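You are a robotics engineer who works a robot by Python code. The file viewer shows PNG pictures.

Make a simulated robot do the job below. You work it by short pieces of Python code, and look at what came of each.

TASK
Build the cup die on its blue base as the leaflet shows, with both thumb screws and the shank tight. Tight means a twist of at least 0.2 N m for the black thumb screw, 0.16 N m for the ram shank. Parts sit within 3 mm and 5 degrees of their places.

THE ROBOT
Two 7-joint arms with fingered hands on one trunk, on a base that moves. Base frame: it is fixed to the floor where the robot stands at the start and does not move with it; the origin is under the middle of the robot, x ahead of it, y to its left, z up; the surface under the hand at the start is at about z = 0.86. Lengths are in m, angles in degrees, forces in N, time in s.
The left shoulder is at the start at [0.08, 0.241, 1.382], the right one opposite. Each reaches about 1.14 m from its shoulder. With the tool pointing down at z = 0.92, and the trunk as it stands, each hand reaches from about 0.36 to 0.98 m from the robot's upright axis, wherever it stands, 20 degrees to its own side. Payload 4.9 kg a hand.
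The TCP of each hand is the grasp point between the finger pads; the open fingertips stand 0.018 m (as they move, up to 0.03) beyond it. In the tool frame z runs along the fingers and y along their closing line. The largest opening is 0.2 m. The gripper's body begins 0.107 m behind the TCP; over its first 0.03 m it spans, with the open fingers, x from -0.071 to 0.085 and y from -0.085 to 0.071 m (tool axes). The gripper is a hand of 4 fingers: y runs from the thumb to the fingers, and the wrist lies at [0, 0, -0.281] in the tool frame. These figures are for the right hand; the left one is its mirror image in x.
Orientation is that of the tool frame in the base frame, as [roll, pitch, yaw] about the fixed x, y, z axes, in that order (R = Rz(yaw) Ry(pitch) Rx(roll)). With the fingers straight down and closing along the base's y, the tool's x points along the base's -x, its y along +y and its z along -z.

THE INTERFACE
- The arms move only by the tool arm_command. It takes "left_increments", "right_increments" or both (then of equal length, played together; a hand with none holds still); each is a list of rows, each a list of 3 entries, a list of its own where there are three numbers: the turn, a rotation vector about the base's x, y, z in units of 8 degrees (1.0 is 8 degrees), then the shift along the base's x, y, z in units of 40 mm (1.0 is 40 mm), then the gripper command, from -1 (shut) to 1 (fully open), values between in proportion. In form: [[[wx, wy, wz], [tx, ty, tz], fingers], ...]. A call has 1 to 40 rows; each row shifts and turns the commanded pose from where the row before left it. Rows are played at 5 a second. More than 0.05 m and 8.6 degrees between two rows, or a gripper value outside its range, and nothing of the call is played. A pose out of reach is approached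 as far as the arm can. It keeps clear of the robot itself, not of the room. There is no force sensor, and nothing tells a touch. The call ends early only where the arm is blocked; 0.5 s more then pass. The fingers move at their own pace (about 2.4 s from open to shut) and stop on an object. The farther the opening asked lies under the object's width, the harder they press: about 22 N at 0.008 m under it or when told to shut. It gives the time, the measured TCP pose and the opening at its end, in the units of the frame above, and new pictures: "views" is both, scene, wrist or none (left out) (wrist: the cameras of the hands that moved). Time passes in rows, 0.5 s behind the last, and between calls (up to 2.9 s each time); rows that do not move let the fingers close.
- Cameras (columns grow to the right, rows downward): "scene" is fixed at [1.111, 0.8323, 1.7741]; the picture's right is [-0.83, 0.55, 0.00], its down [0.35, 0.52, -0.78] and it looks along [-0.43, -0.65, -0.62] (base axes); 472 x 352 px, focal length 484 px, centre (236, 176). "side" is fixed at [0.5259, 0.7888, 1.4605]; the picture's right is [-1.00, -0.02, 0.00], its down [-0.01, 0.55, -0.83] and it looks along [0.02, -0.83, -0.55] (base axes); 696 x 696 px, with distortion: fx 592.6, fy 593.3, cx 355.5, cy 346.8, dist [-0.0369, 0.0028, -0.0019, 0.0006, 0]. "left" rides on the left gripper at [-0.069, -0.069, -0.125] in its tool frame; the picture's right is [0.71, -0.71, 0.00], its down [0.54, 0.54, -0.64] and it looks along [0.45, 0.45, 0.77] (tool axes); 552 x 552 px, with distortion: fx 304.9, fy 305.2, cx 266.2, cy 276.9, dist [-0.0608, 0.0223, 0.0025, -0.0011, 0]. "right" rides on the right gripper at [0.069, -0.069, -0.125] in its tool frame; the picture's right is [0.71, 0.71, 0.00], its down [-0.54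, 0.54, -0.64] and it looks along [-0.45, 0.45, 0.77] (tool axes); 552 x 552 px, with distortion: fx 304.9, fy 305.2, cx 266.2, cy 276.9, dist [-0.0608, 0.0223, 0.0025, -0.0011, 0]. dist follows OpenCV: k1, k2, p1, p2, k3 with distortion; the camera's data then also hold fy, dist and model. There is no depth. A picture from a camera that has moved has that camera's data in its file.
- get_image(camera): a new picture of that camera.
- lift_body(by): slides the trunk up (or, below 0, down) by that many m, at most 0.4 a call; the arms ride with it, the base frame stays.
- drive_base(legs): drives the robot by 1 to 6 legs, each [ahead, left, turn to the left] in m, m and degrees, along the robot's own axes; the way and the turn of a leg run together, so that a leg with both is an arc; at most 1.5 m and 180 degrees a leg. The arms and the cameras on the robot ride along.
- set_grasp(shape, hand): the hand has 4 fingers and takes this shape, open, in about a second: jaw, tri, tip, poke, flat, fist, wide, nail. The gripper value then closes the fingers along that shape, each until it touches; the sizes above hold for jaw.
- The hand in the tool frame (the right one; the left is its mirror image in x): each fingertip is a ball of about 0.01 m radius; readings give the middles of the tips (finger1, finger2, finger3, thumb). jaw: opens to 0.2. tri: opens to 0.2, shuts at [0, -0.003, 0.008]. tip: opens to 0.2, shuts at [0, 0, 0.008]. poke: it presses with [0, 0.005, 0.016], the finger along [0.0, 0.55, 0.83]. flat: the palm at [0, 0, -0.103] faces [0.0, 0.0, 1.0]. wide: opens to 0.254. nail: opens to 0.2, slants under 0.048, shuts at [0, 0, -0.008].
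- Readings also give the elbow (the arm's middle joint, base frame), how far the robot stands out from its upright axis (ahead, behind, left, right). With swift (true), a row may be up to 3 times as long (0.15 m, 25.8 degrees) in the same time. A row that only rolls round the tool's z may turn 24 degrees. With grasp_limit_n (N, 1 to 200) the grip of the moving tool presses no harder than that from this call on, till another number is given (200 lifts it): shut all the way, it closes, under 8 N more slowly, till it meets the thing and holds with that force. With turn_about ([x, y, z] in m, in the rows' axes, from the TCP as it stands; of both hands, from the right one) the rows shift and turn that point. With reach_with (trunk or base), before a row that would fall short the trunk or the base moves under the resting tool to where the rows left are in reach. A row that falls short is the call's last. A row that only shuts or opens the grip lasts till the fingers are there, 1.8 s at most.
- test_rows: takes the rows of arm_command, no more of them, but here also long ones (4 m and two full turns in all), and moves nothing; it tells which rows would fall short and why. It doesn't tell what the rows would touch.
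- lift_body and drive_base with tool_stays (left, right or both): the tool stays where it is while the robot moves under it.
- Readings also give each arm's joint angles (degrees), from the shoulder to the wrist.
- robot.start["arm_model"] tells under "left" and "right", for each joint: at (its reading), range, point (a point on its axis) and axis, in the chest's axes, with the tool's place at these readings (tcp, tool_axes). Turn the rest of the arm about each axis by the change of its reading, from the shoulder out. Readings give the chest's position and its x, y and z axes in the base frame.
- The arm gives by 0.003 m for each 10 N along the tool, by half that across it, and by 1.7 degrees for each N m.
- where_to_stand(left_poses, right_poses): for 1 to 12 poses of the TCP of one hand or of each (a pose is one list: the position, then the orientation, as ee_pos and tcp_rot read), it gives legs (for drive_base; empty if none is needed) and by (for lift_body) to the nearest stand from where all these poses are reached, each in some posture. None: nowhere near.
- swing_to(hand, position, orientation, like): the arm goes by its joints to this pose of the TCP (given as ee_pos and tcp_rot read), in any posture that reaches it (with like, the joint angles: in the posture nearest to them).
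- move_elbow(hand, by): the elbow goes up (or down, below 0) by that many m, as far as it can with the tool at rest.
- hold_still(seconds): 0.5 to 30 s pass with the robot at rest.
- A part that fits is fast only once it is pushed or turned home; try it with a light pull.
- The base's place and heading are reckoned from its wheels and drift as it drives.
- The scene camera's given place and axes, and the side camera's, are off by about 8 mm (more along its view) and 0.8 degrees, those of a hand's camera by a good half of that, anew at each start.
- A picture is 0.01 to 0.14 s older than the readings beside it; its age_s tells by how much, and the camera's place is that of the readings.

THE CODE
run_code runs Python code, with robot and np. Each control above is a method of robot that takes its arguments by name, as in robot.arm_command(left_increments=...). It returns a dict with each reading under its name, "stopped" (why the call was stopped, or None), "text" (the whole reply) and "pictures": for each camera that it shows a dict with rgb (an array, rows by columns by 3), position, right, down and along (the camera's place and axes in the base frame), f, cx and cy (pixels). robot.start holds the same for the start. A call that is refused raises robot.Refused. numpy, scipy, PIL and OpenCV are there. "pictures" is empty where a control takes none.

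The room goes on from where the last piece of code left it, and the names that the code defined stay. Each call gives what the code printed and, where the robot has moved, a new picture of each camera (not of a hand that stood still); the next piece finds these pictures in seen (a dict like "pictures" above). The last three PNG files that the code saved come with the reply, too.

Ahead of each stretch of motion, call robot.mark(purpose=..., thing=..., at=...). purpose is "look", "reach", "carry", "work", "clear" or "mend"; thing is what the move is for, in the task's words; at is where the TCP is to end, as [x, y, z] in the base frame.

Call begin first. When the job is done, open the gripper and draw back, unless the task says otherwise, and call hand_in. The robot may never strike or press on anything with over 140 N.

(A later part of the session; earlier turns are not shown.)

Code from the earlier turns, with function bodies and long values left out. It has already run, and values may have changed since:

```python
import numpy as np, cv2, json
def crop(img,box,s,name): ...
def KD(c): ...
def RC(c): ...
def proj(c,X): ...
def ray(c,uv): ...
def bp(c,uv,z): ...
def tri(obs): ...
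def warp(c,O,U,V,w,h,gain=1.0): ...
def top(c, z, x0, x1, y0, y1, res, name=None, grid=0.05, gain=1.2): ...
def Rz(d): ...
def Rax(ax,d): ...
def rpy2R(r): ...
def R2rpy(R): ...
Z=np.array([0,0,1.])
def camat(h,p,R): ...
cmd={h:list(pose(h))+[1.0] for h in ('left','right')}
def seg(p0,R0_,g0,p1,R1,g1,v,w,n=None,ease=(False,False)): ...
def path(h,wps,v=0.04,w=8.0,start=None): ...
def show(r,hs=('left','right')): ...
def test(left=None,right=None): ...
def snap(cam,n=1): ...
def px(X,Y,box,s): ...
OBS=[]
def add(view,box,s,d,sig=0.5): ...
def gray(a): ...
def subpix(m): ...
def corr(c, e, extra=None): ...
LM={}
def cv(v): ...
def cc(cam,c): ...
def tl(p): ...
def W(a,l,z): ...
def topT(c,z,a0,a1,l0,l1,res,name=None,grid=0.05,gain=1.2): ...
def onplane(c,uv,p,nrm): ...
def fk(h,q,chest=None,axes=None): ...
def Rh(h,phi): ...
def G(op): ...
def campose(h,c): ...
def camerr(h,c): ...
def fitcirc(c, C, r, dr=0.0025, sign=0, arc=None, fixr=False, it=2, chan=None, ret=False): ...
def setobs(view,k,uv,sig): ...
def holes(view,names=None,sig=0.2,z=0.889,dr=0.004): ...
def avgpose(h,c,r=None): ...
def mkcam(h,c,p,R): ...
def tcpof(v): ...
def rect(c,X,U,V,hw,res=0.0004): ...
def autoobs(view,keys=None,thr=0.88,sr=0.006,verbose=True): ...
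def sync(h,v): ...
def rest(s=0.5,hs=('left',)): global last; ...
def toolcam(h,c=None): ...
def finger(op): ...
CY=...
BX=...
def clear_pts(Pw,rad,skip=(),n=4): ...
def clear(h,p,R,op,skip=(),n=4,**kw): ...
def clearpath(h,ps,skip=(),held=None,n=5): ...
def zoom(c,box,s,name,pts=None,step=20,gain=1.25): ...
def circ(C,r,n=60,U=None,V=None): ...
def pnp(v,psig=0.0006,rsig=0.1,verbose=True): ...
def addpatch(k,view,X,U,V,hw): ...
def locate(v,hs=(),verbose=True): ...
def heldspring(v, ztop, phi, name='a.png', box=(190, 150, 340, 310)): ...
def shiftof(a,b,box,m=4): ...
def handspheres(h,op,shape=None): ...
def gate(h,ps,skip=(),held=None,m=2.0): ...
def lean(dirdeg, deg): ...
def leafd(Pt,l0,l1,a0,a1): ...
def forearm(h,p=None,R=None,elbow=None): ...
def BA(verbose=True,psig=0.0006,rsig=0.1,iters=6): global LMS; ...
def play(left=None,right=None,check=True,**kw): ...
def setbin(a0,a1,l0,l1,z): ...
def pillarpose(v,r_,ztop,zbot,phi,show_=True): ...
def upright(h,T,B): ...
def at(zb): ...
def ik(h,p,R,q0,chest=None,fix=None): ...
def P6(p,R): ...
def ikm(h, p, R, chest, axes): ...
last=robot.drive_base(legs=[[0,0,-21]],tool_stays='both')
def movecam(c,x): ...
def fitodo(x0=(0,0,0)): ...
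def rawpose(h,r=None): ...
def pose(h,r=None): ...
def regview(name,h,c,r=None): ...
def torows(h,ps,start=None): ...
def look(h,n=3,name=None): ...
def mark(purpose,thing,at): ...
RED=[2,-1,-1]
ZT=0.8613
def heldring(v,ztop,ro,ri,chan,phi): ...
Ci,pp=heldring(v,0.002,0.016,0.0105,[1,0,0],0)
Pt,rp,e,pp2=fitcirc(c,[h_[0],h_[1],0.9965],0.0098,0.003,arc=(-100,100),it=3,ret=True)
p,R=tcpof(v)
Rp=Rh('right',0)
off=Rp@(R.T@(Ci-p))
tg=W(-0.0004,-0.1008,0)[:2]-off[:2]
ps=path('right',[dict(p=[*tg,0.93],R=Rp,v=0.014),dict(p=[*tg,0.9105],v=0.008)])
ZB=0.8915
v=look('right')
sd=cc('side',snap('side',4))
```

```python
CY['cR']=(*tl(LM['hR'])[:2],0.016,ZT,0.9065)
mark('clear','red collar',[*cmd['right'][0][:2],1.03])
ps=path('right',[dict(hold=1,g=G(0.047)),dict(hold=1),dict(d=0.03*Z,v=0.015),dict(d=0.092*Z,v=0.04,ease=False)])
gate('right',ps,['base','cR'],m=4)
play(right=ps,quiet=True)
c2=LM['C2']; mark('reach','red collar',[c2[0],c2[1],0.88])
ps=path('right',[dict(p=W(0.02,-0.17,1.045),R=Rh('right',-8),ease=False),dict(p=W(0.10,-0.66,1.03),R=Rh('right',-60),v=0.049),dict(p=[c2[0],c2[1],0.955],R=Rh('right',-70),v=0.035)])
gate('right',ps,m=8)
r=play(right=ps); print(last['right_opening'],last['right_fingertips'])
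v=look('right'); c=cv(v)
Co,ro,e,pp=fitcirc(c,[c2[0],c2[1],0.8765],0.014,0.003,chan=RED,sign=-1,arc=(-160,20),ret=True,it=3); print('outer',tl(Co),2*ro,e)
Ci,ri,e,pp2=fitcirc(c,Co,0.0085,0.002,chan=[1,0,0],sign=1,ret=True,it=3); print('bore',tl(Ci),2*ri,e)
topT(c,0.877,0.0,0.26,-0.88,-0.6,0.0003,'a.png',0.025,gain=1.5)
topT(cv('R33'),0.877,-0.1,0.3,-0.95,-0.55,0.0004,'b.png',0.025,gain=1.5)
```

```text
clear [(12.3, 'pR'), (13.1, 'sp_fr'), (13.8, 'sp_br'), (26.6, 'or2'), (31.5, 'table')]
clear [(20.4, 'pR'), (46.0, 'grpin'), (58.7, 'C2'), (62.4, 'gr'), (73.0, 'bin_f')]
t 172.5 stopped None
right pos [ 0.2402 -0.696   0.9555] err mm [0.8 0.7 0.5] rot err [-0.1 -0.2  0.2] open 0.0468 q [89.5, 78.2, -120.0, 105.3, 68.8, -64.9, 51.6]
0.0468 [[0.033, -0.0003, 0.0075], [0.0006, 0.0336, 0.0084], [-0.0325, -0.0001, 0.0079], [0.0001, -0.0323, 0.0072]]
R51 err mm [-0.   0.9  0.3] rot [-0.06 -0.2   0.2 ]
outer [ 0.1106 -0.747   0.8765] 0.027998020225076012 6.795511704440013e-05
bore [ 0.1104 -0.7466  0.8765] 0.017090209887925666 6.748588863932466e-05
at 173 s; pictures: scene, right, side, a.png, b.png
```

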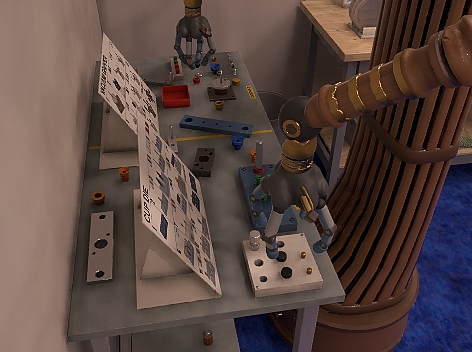

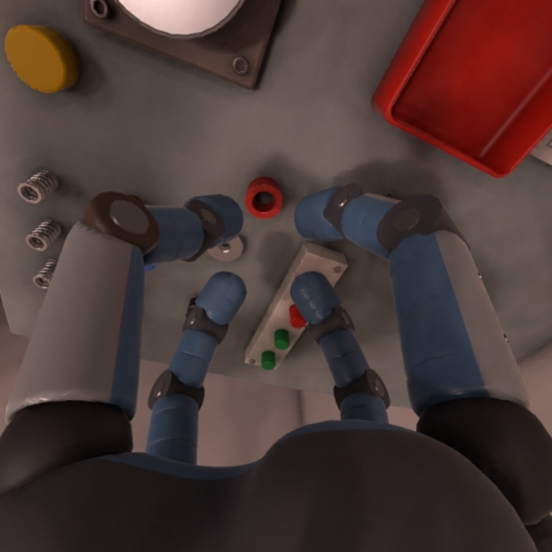

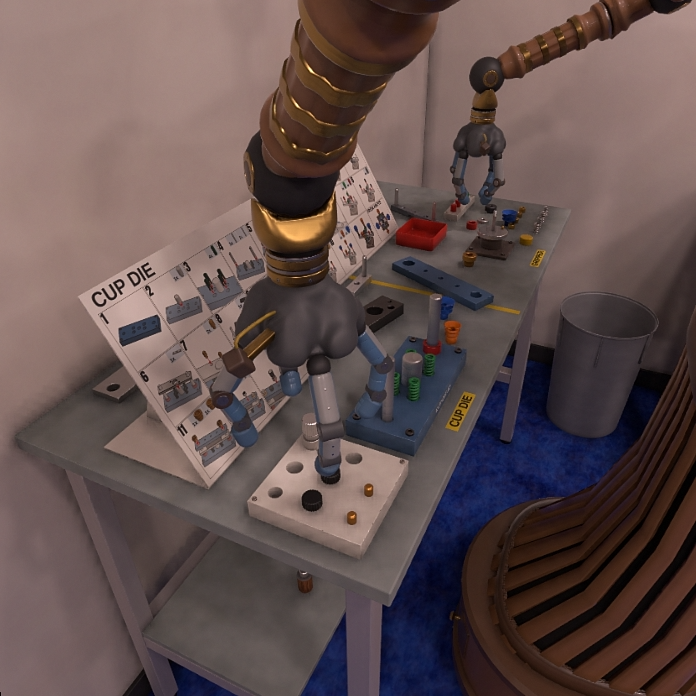

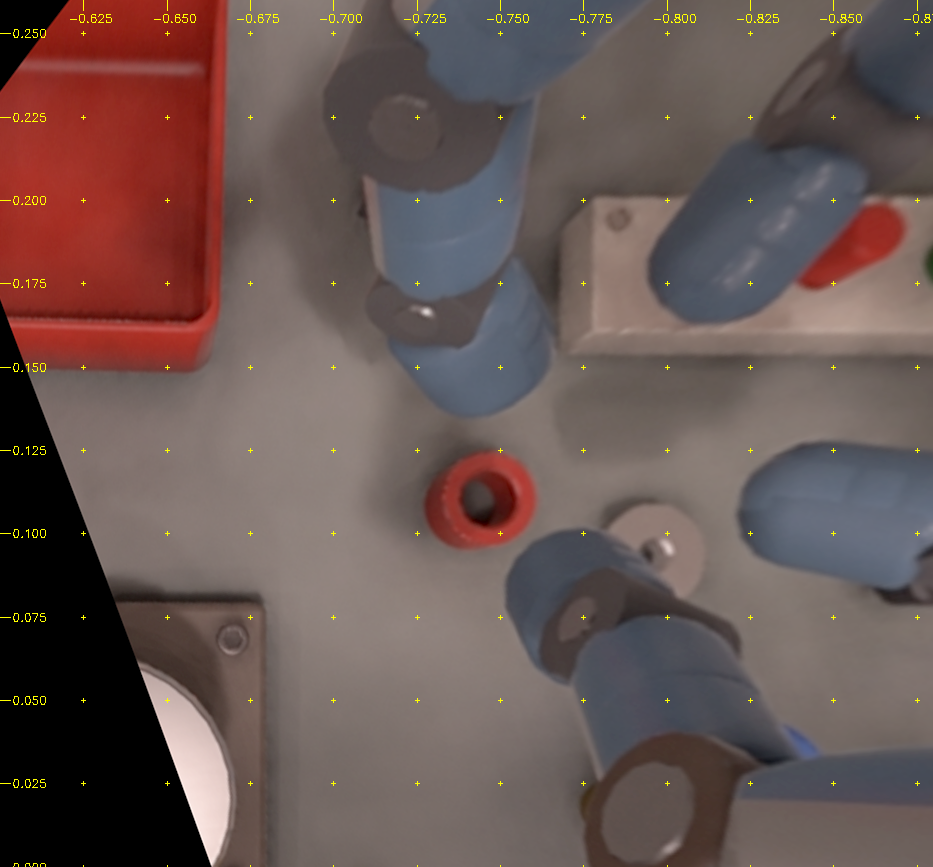

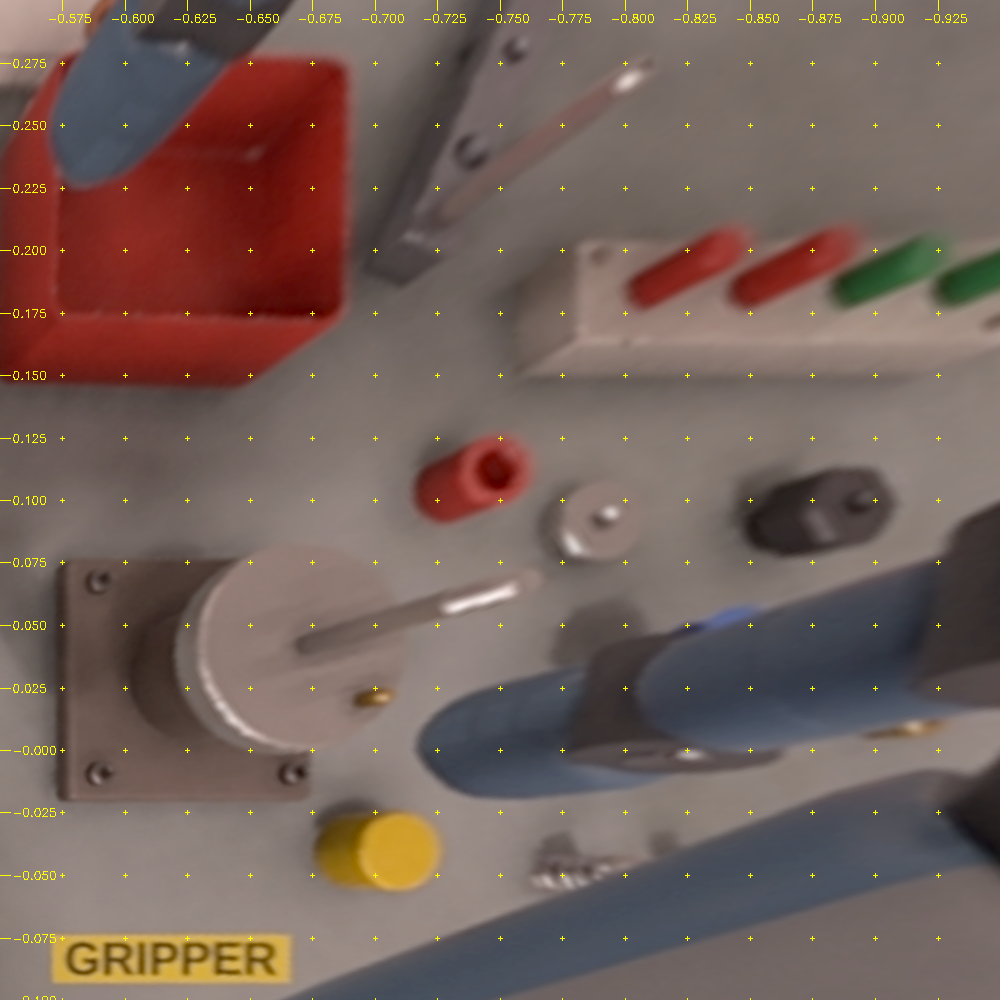

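```python
CY['washer']=(0.096,-0.802,0.017,ZT,0.867); BX['rack']=(0.181,-0.865,0.021,0.088,0,ZT,0.882); CY['rplug']=(0.182,-0.805,0.008,ZT,0.905); CY['pin3']=(0.21,-0.72,0.005,ZT,0.935)
BX['grbase']=(0.032,-0.631,0.049,0.049,0,ZT,0.87); CY['gr']=(0.032,-0.631,0.036,ZT,0.906); CY['grpin']=(0.032,-0.631,0.005,ZT,0.96); CY['spr1']=(-0.05,-0.775,0.008,ZT,0.885)
Cp,rp,e=fitcirc(c,W(-0.04,-0.705,0.879),0.015,0.004,chan=[1,1,-2],sign=-1,arc=(150,330),it=3); print('pad',tl(Cp),2*rp); setobs(v,'pad',proj(c,Cp),0.5)
print('pad tri',tl(tri([(cv(o[0]),o[2]) for o in OBS if o[1]=='pad' and o[0][0]=='R'])[0]))
sync('right',v); Rg=Rh('right',-100)
ps=path('right',[dict(p=[Co[0],Co[1],0.91],R=Rg,g=G(0.044),v=0.02),dict(p=[Co[0],Co[1],0.880],v=0.012)])
gate('right',ps,['C2','table'],m=4)
ps+=[(ps[-1][0],Rg,-1.0)]*2
r=play(right=ps,grasp_limit_n=12); print(last['right_opening'],last['right_fingertips'])
v=look('right'); zoom(cv(v),(190,170,350,330),4,'a.png',gain=1.4)
```

```text
pad [-0.0415 -0.7059  0.879 ] 0.03131515598997177
pad tri [-0.0405 -0.7054  0.8792]
clear [(11.6, 'washer'), (13.9, 'rack'), (16.5, 'rplug'), (24.6, 'pin3'), (24.8, 'gr')]
t 176.2 stopped None
right pos [ 0.2382 -0.6997  0.8798] err mm [ 0.5 -1.6 -0.2] rot err [-0.  -0.  -0.1] open 0.0245 q [89.9, 68.7, -120.4, 96.9, 62.5, -64.7, 77.4]
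0.0245 [[0.0221, -0.0007, 0.0081], [0.0001, 0.0191, 0.0078], [-0.0196, -0.0002, 0.0079], [-0.0004, -0.0218, 0.0072]]
R52 err mm [ 0.6 -0.8 -0. ] rot [ 0.01  0.01 -0.09]
at 176 s; pictures: scene, right, side, a.png
```

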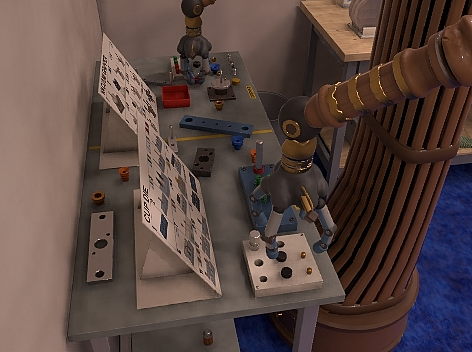

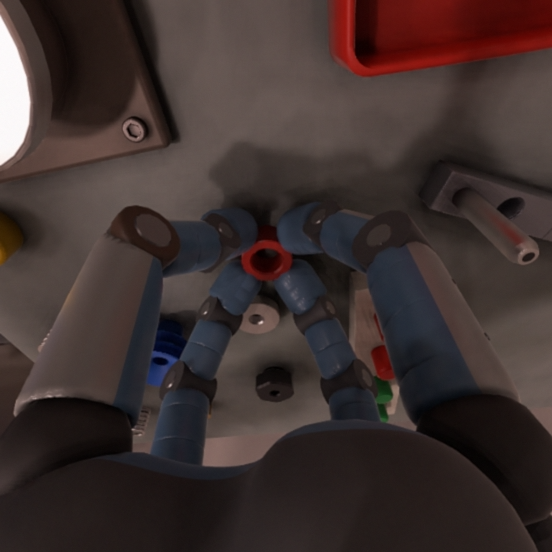

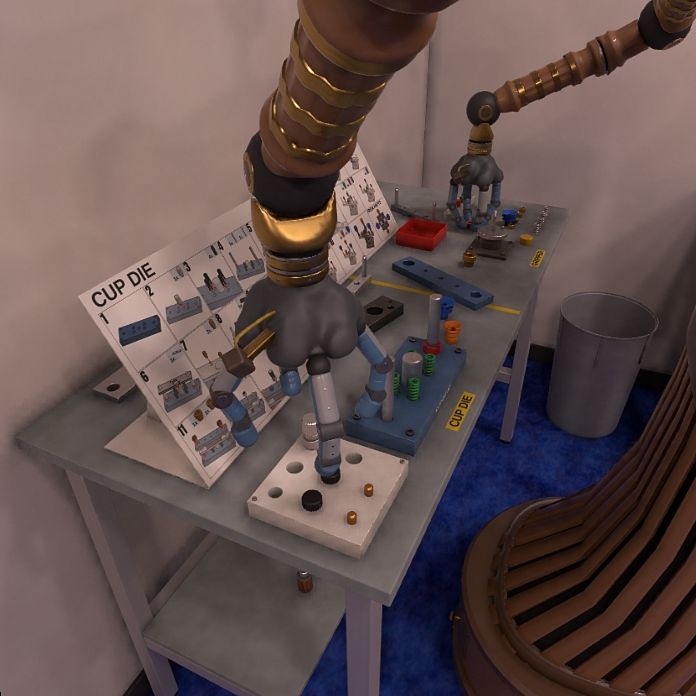

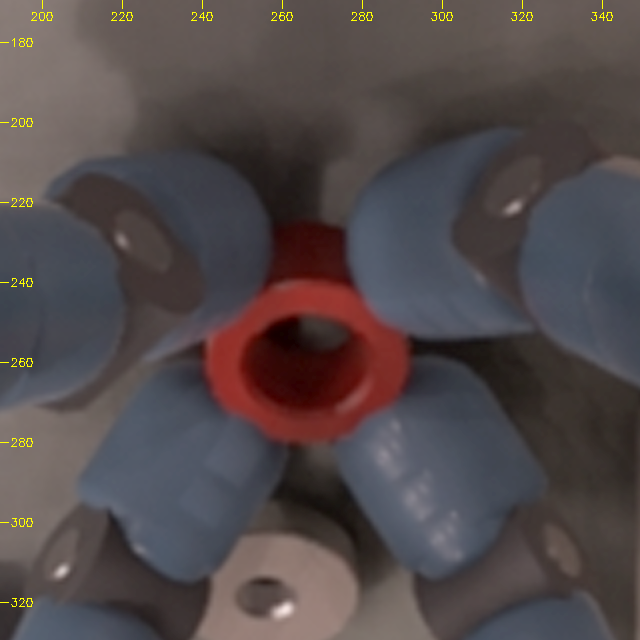

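```python
del CY['C2']; h_=LM['hL']
mark('carry','red collar',[h_[0],h_[1],0.91])
ps=path('right',[dict(d=0.05*Z,v=0.018),dict(p=W(0.11,-0.71,1.0),R=Rh('right',-92)),dict(p=W(0.09,-0.55,1.04),R=Rh('right',-72),v=0.048),dict(p=W(0.02,-0.1,1.065),R=Rh('right',-15),v=0.049),dict(p=[h_[0],h_[1],1.06],R=Rh('right',0),v=0.045)])
gate('right',ps,['table'],m=8)
r=play(right=ps); print(last['right_opening'],last['right_fingertips'])
v=look('right'); locate(v); c=cv(v); p,R=tcpof(v)
Ci,pp=heldring(v,0.0033,0.014,0.0088,[1,0,0],0)
Pt,rp,e,pp2=fitcirc(c,[h_[0],h_[1],0.9965],0.008,0.003,arc=(-100,100),it=3,ret=True); print('pillar top',tl(Pt),2*rp,e)
zoom(c,(210,130,330,310),6,'a.png',pts=list(pp)+list(pp2),gain=1.4)
sd=cc('side',snap('side',4)); zoom(sd,(355,290,425,430),7,'b.png',step=10,gain=1.4,pts=list(proj(sd,circ(Pt+0.0015*Z,0.0065,24)))+list(proj(sd,circ(Ci-0.015*Z,0.014,24))))
```

```text
clear [(18.9, 'washer'), (23.5, 'rack'), (25.6, 'rplug'), (33.4, 'pin3'), (37.2, 'gr')]
t 182.9 stopped None
right pos [0.4866 0.1187 1.0577] err mm [-0.6  0.9 -2.3] rot err [ 0.  -0.1 -0.1] open 0.0244 q [-10.5, 70.1, -95.3, 94.2, 69.5, -86.2, 64.6]
0.0244 [[0.0221, -0.0007, 0.0081], [-0.0009, 0.0182, 0.0079], [-0.0196, -0.0002, 0.0079], [-0.0004, -0.0218, 0.0072]]
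R53 err mm [-1.2  0.6 -2.6] rot [ 0.06 -0.08 -0.13]
R53 n 4 rms 0.05 VE [ 0.1 -1.   0.1] [-0.14 -0.01 -0.02] tcp [-0.0014  0.0985  1.0576] vs cmd [-0.5 -0.5 -2.4]
bore [-0.0018  0.0985  1.0543] 18.0 0.08 tool [ 0.3 -0.3  3.3]
pillar top [-0.0003  0.0991  0.9965] 0.01584757880953181 4.978098795766861e-05
at 183 s; pictures: scene, right, side, a.png, b.png
```

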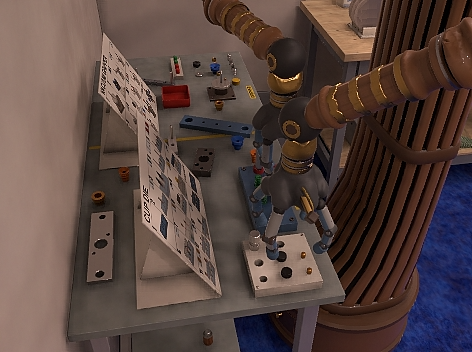

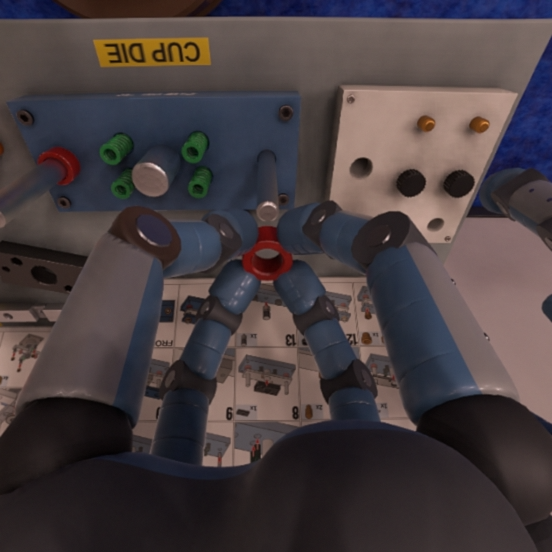

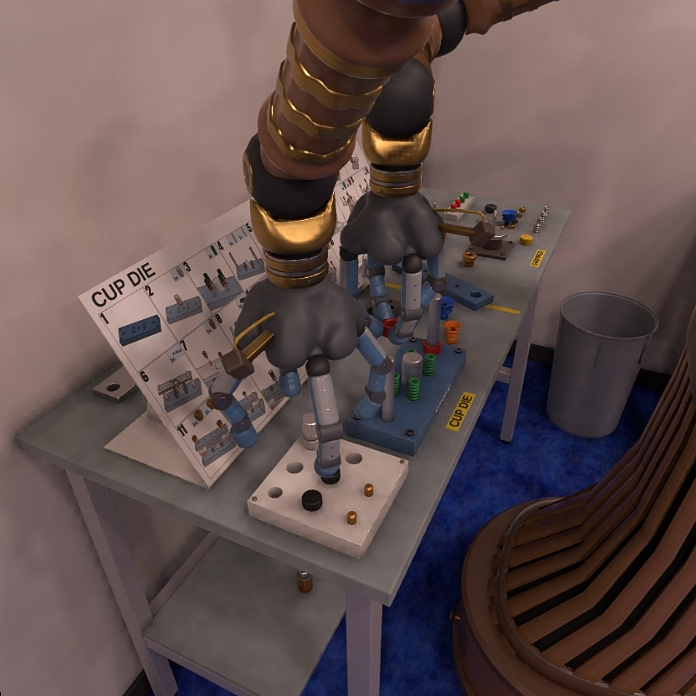

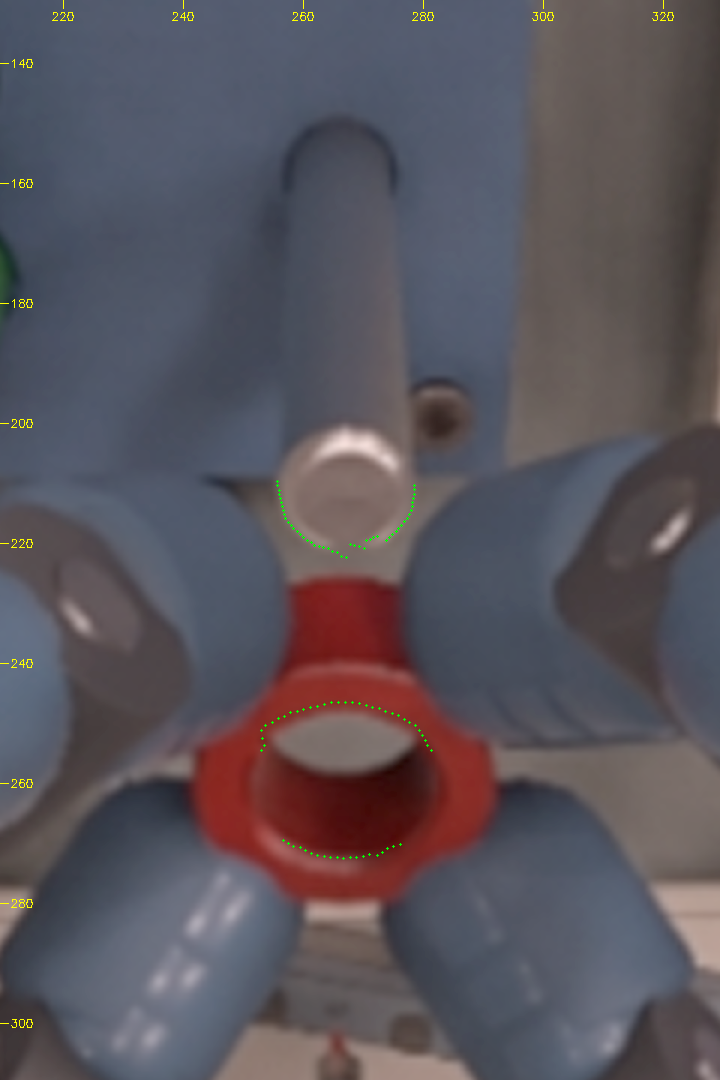

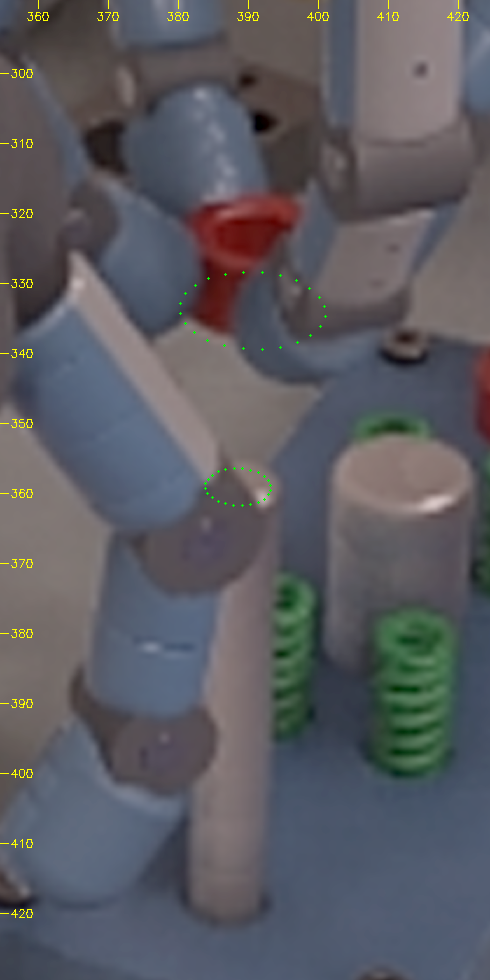

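```python
print(v, tl(Ci), tl(Pt))
```

```text
R53 [-0.0018  0.0985  1.0543] [-0.0003  0.0991  0.9965]
at 183 s; pictures: none, as the robot has not moved
```

```python
sync('right',v); p,R=tcpof(v); Rp=Rh('right',0); off=Rp@(R.T@(Ci-p)); tg=Pt[:2]-off[:2]
print(tl([*tg,1.0]), np.round(off*1000,1))
ps=path('right',[dict(p=[*tg,1.022],R=Rp,v=0.014),dict(p=[*tg,0.996],v=0.005)])
gate('right',ps,skip=('pL',),m=0)
mark('carry','narrow collar',[*tg,0.996])
play(right=ps,quiet=True)
v=look('right'); locate(v)
c=cv(v); zoom(c,(170,130,370,380),3,'a.png')
print(last['text'][:600])
```

```text
[0.0002 0.0991 1.    ] [-0.4  0.1 -3.3]
clear [(66.5, 'sp_bl'), (66.5, 'sp_fl'), (77.9, 'punch'), (86.0, 'base'), (93.9, 'shank')]
R54 err mm [-0.  -1.   1.7] rot [ 0.06  0.03 -0.11]
R54 n 3 rms 0.06 VE [ 0.5 -0.8  0.1] [-0.1  -0.06  0.03] tcp [0.0011 0.0976 0.9979] vs cmd [ 0.9 -1.5  1.9]
time: 185.5
left_ee_pos: [0.5874, 0.2822, 1.0296]
left_tcp_rot: [179.9, -0.1, -69.3]
left_opening: 0.1145
left_shape: jaw
left_fingertips: [[-0.0668, 0.0001, 0.008], [-0.0008, 0.0673, 0.0079], [0.0675, -0.0006, 0.0081], [0.0, -0.067, 0.0081]]
left_joint angles: [79.5, 98.9, -130.4, 123.3, 73.3, -51.7, -91.6]
left_elbow: [0.4255, 0.5559, 1.5801]
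right_ee_pos: [0.4889, 0.1142, 0.9973]
right_tcp_rot: [-180.0, 0.0, 110.3]
right_opening: 0.0245
right_shape: jaw
right_fingertips: [[0.0221, -0.0007, 0.0081], [0.0, 0.0196, 0.0082], [-0.0196, -0.0002, 0.0079], [-0.0004, -0.0218, 0.0072]]
right_joint an
at 186 s; pictures: scene, right, side, a.png
```

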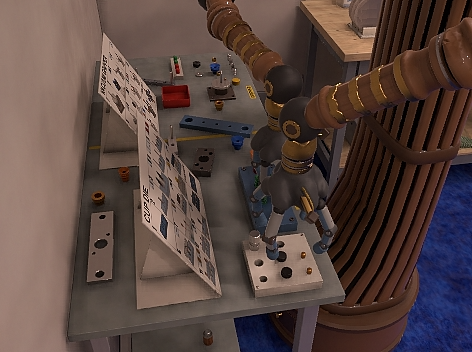

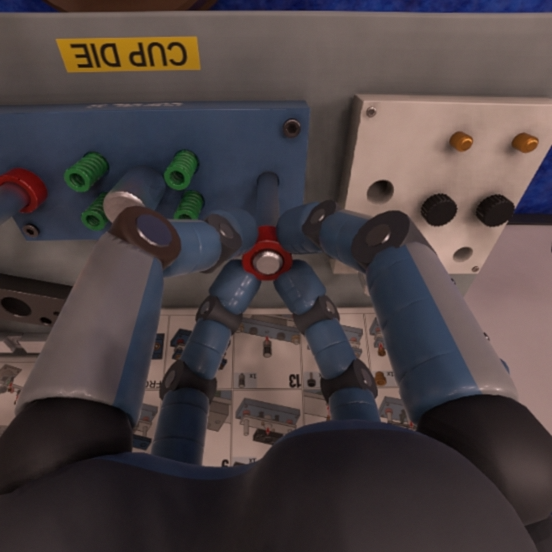

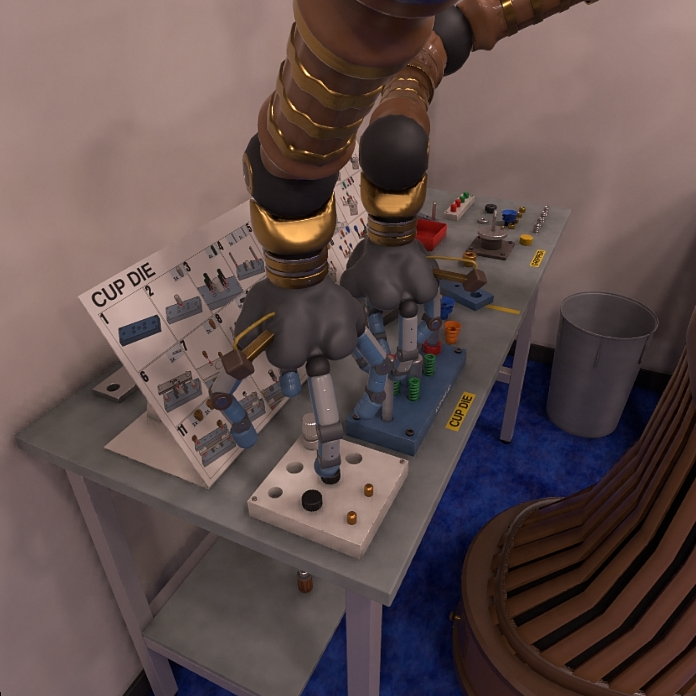

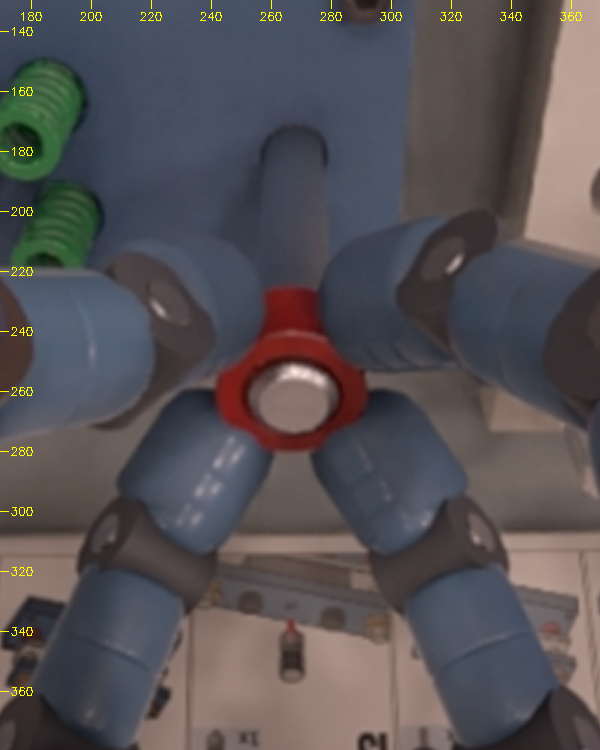

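```python
tg2=W(-0.0007,0.099,0)[:2]-off[:2]
ps=path('right',[dict(p=[*tg2,0.93],v=0.016),dict(p=[*tg2,0.9105],v=0.007)])
gate('right',ps,skip=('pL',),m=0)
mark('carry','narrow collar',[*tg2,0.9105])
play(right=ps,quiet=True)
v=look('right'); locate(v)
c=cv(v); zoom(c,(170,130,370,380),3,'a.png')
cs=cc('side',snap('side',4)); u=proj(cs,W(0,0.099,0.9)); zoom(cs,(int(u[0]-60),int(u[1]-70),int(u[0]+60),int(u[1]+40)),6,'b.png')
```

```text
clear [(0.5, 'base'), (17.6, 'sp_fl'), (17.9, 'sp_bl'), (31.5, 'table'), (40.4, 'shank')]
R55 err mm [-0.4  0.3  2.1] rot [ 0.03 -0.03 -0.11]
R55 n 2 rms 0.15 VE [-0.2 -1.1  0.2] [-0.09  0.02  0.  ] tcp [-0.0004  0.0981  0.9128] vs cmd [-0.1 -1.   2.3]
at 188 s; pictures: scene, right, side, a.png, b.png
```

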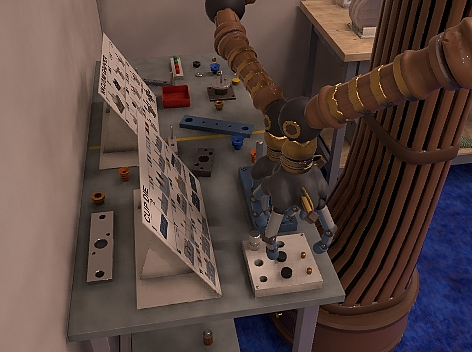

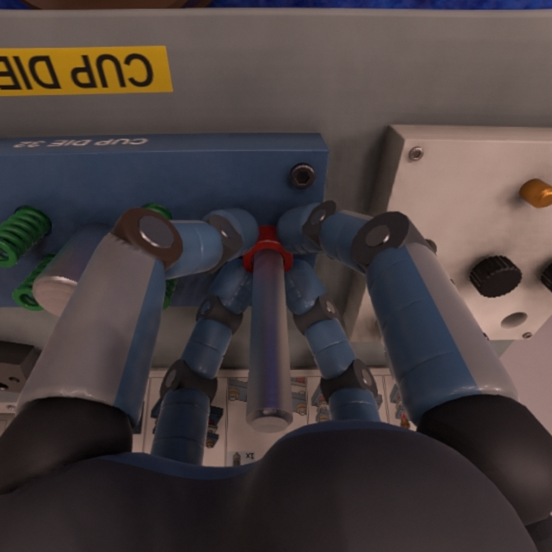

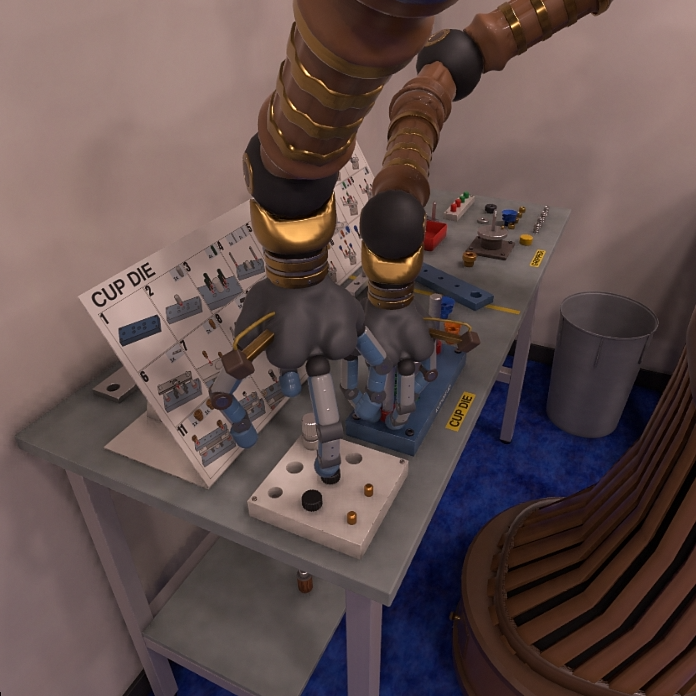

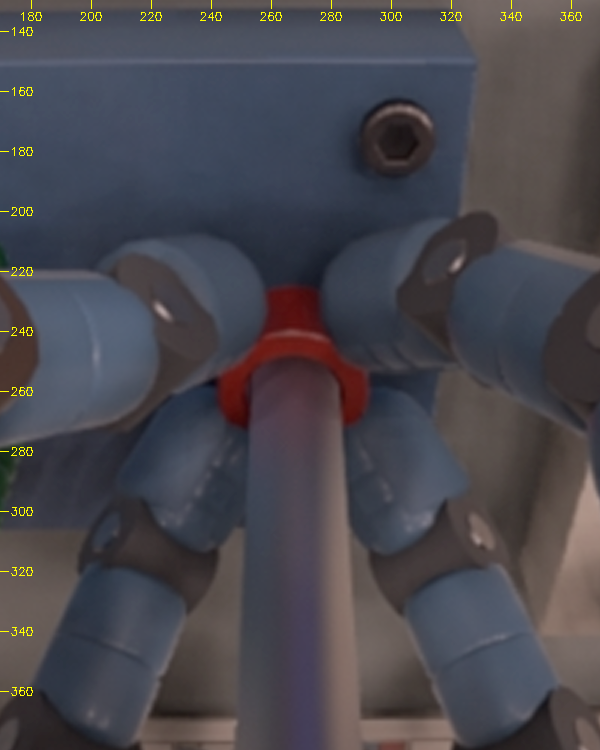

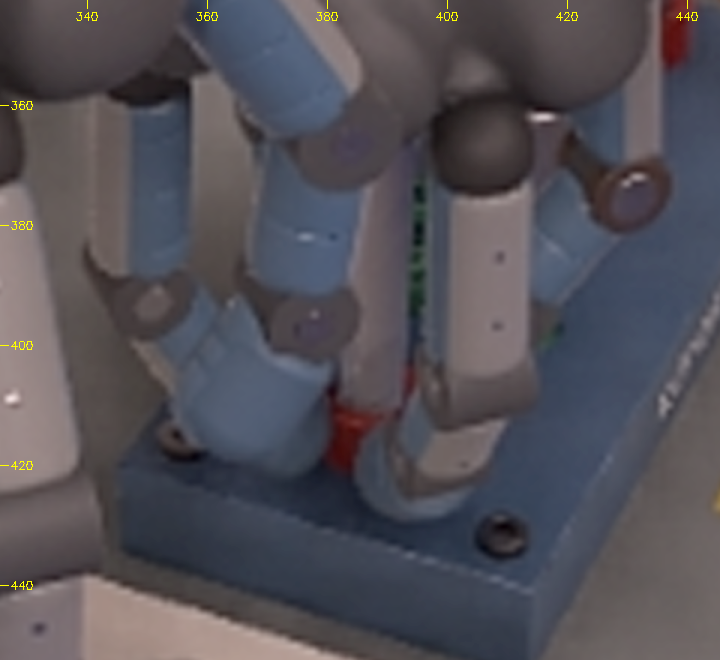

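```python
print(CY); print(BX)
print({k:np.round(tl(x),4).tolist() for k,x in LM.items()})
```

```text
{'shank': (0.074, 0.1932, 0.012, 0.8605, 0.9354), 'k1': (0.0193, 0.2943, 0.0125, 0.8605, 0.905), 'k2': (0.0196, 0.2444, 0.0125, 0.8605, 0.905), 'd1': (-0.0355, 0.2937, 0.005, 0.8605, 0.903), 'd2': (-0.0354, 0.2444, 0.005, 0.8605, 0.903), 'punch': (np.float64(-0.0009768215989204943), np.float64(-0.0011336883924197953), 0.016, np.float64(0.8613370168417211), 0.938), 'B1': (np.float64(0.4622362057038478), np.float64(-0.07363753050178781), 0.02, np.float64(0.8613370168417211), 0.89), 'B2': (np.float64(0.05388654985596626), np.float64(-0.5216945604862668), 0.017, np.float64(0.8613370168417211), 0.89), 'pad': (np.float64(-0.04045057835995067), np.float64(-0.7028762079918041), 0.016, np.float64(0.8613370168417211), 0.882), 'or1': (np.float64(0.390759915774294), np.float64(-0.16570668301759733), 0.017, np.float64(0.8613370168417211), 0.9), 'or2': (-0.012, -0.18, 0.017, 0.8605, 0.903), 'bl1': (0.03, -0.262, 0.023, 0.8605, 0.903), 'pin1': (0.24, -0.165, 0.005, 0.8605, 0.93), 'pin2': (0.24, -0.335, 0.005, 0.8605, 0.93), 'sp_fl': (-0.0172, 0.0358, 0.0088, np.float64(0.8613370168417211), 0.924), 'sp_bl': (0.016, 0.0357, 0.0088, np.float64(0.8613370168417211), 0.924), 'sp_fr': (np.float64(-0.01728304092421434), np.float64(-0.03719997582684113), 0.0088, np.float64(0.8613370168417211), 0.923), 'gr': (0.032, -0.631, 0.036, 0.8613, 0.906), 'grpin': (0.032, -0.631, 0.005, 0.8613, 0.96), 'sp_br': (np.float64(0.015798328724231092), np.float64(-0.037153104925182735), 0.0088, np.float64(0.8613370168417211), 0.923), 'pR': (np.float64(-0.0005082911054823768), np.float64(-0.10133936756857163), 0.01, np.float64(0.8613370168417211), 0.998), 'pL': (np.float64(-0.0008452522903613498), np.float64(0.09898542892535579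), 0.008, np.float64(0.8613370168417211), 0.998), 'cR': (np.float64(-0.0005082911054823768), np.float64(-0.10133936756857163), 0.016, 0.8613, 0.9065), 'washer': (0.096, -0.802, 0.017, 0.8613, 0.867), 'rplug': (0.182, -0.805, 0.008, 0.8613, 0.905), 'pin3': (0.21, -0.72, 0.005, 0.8613, 0.935), 'spr1': (-0.05, -0.775, 0.008, 0.8613, 0.885)}
{'tray': (0.0195, 0.244, 0.08, 0.078, 0, 0.8605, 0.89), 'base': (-0.0006, -0.001, 0.054, 0.13, 0, 0.8613, 0.8915), 'table': (0.2, -0.32, 0.31, 0.67, 0, 0.83, 0.8605), 'wall': (0.716, -0.3, 0.2, 2, 0, 0, 2.5), 'strip': (0.452, 0.1, 0.03, 0.12, 0, 0.8605, 0.87), 'die': (0.15, -0.1976, 0.028, 0.06, -15.5, np.float64(0.8613370168417211), 0.8855), 'topp': (0.0815, -0.398, 0.125, 0.026, -25, np.float64(0.8613370168417211), 0.879), 'strut2': (0.37, -0.31, 0.095, 0.005, 0, np.float64(0.8613370168417211), 1.06), 'strut1': (0.3, -0.025, 0.06, 0.005, 0, np.float64(0.8613370168417211), 1.04), 'strut1b': (0.3, 0.225, 0.06, 0.005, 0, np.float64(0.8613370168417211), 1.04), 'bin_n': (np.float64(0.20813039307379344), np.float64(-0.5649943878310313), np.float64(0.04713039307379342), 0.002, 0, np.float64(0.8613370168417211), np.float64(0.8927014903503989)), 'bin_f': (np.float64(0.20813039307379344), np.float64(-0.6599518161729162), np.float64(0.04713039307379342), 0.002, 0, np.float64(0.8613370168417211), np.float64(0.8927014903503989)), 'bin_a': (0.161, np.float64(-0.6124731020019738), 0.002, np.float64(0.04747871417094246), 0, np.float64(0.8613370168417211), np.float64(0.8927014903503989)), 'bin_b': (np.float64(0.25526078614758685), np.float64(-0.6124731020019738), 0.002, np.float64(0.04747871417094246), 0, np.float64(0.8613370168417211), np.float64(0.8927014903503989)), 'grbase': (0.032, -0.631, 0.049, 0.049, 0, 0.8613, 0.87), 'rack': (0.181, -0.865, 0.021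, 0.088, 0, 0.8613, 0.882)}
{'s_bl': [0.0412, 0.1159, 0.8939], 's_fl': [-0.0427, 0.1158, 0.8939], 's_br': [0.0414, -0.1182, 0.8939], 's_fr': [-0.0426, -0.1184, 0.8939], 'hL': [-0.0008, 0.099, 0.8915], 'hC': [-0.0008, -0.0012, 0.8915], 'hbl': [0.0159, 0.0349, 0.8916], 'hfl': [-0.0174, 0.035, 0.8915], 'tb': [0.0919, 0.3149, 0.8909], 'tf': [-0.0537, 0.173, 0.8908], 't_fl': [-0.0611, 0.3219, 0.8899], 't_fr': [-0.0607, 0.1665, 0.8899], 't_bl': [0.0981, 0.3214, 0.8899], 'k1': [0.0189, 0.2946, 0.9058], 'k2': [0.0191, 0.2443, 0.9058], 'd1': [-0.036, 0.2938, 0.9036], 'd2': [-0.0361, 0.2444, 0.9036], 'punch': [0.0093, 0.1949, 0.9379], 'thin': [0.0737, 0.2943, 0.9963], 'thick': [0.0736, 0.2441, 0.9964], 'shank': [0.0735, 0.1934, 0.9359], 'S1': [0.1021, 0.1151, 0.9069], 'S2': [0.1363, -0.0197, 0.9069], 'b_br': [0.0536, -0.13, 0.8918], 'b_fr': [-0.0547, -0.1303, 0.8908], 'b_bl': [0.0532, 0.1287, 0.8908], 'b_fl': [-0.0548, 0.1289, 0.8932], 't_br': [0.099, 0.1666, 0.8905], 'corner': [-0.1103, 0.3477, 0.861], 'lf00': [0.2832, 0.2585, 1.0579], 'lf01': [0.2835, 0.1782, 1.0579], 'lf02': [0.2836, 0.0979, 1.0575], 'lf03': [0.2842, 0.0175, 1.0575], 'lf04': [0.2843, -0.0629, 1.0571], 'lf10': [0.2401, 0.2583, 0.9826], 'lf11': [0.24, 0.1779, 0.9823], 'lf12': [0.2404, 0.0978, 0.9821], 'lf13': [0.2406, 0.0171, 0.9818], 'lf14': [0.2407, -0.0633, 0.9815], 'lf21': [0.1967, 0.1778, 0.9068], 'lf22': [0.1969, 0.0974, 0.9065], 'lf23': [0.1973, 0.0166, 0.9057], 'hR': [-0.0005, -0.1013, 0.8915], 'hbr': [0.0159, -0.0372, 0.8915], 'hfr': [-0.0171, -0.0372, 0.8915], 'lab1': [-0.0881, 0.0254, 0.8622], 'lab2': [-0.0881, -0.0143, 0.8623], 'S3': [0.468, -0.1634, 0.9056], 'B1': [0.462, -0.0733, 0.8886], 'or1': [0.3906, -0.1655, 0.8964], 'pR': [0.4506, -0.0001, 0.8729], 'pc1': [0.4213, -0.0197, 0.8729], 'pc2': [0.4805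, -0.0193, 0.873], 'f1c': [0.3675, -0.1108, 0.866], 'dC': [0.1504, -0.1973, 0.8856], 'dD1': [0.1745, -0.173, 0.8855], 'dS1': [0.1626, -0.1521, 0.8856], 'dD2': [0.1262, -0.2221, 0.8856], 'dS2': [0.1379, -0.2432, 0.8856], 'S4': [0.2154, -0.5163, 0.9055], 'tA': [-0.0084, -0.3554, 0.8799], 'tS1': [0.0391, -0.3775, 0.88], 'tC': [0.0821, -0.3973, 0.88], 'tS2': [0.1244, -0.4171, 0.8799], 'tB': [0.1726, -0.4395, 0.8799], 'B2': [0.0542, -0.5222, 0.8901], 'C1': [-0.0467, -0.5184, 0.8802], 'C2': [0.1115, -0.745, 0.8776], 'pad': [-0.04, -0.6992, 0.8834], 'binf': [0.2489, -0.6621, 0.8966], 'binn': [0.2565, -0.564, 0.89]}
at 188 s; pictures: none, as the robot has not moved
```

```python
sc=cc('scene',snap('scene',6))
zoom(sc,(60,150,230,330),5,'a.png',gain=1.4)
topT(sc,0.873,0.33,0.56,-0.12,0.36,0.0005,'b.png',gain=1.4)
for ln in (0,3,5,8):
  for op in (0.10,0.11,0.12):
    R=lean(180,ln)@Rh('left',-90)
    print(ln,op,clear('left',W(0.451,0.10,0.8805),R,op,n=4))
```

```text
0 0.1 [(-11.5, 'wall'), (1.2, 'strip'), (1.5, 'table'), (49.8, 'strut1')]
0 0.11 [(-13.1, 'wall'), (1.5, 'table'), (4.7, 'strip'), (47.7, 'strut1')]
0 0.12 [(-14.5, 'wall'), (1.5, 'table'), (8.2, 'strip'), (45.8, 'strut1')]
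3 0.1 [(-8.7, 'wall'), (-0.7, 'table'), (2.2, 'strip'), (48.7, 'strut1')]
3 0.11 [(-10.2, 'wall'), (-0.9, 'table'), (5.6, 'strip'), (46.5, 'strut1')]
3 0.12 [(-11.5, 'wall'), (-1.1, 'table'), (9.0, 'strip'), (44.7, 'strut1')]
5 0.1 [(-6.7, 'wall'), (-2.2, 'table'), (2.1, 'strip'), (48.0, 'strut1')]
5 0.11 [(-8.1, 'wall'), (-2.5, 'table'), (5.6, 'strip'), (45.9, 'strut1')]
5 0.12 [(-9.4, 'wall'), (-2.8, 'table'), (9.1, 'strip'), (44.0, 'strut1')]
8 0.1 [(-4.3, 'table'), (-3.5, 'wall'), (1.4, 'strip'), (47.1, 'strut1')]
8 0.11 [(-4.9, 'wall'), (-4.8, 'table'), (4.9, 'strip'), (45.1, 'strut1')]
8 0.12 [(-6.2, 'wall'), (-5.3, 'table'), (8.4, 'strip'), (43.2, 'strut1')]
at 188 s; pictures: a.png, b.png
```

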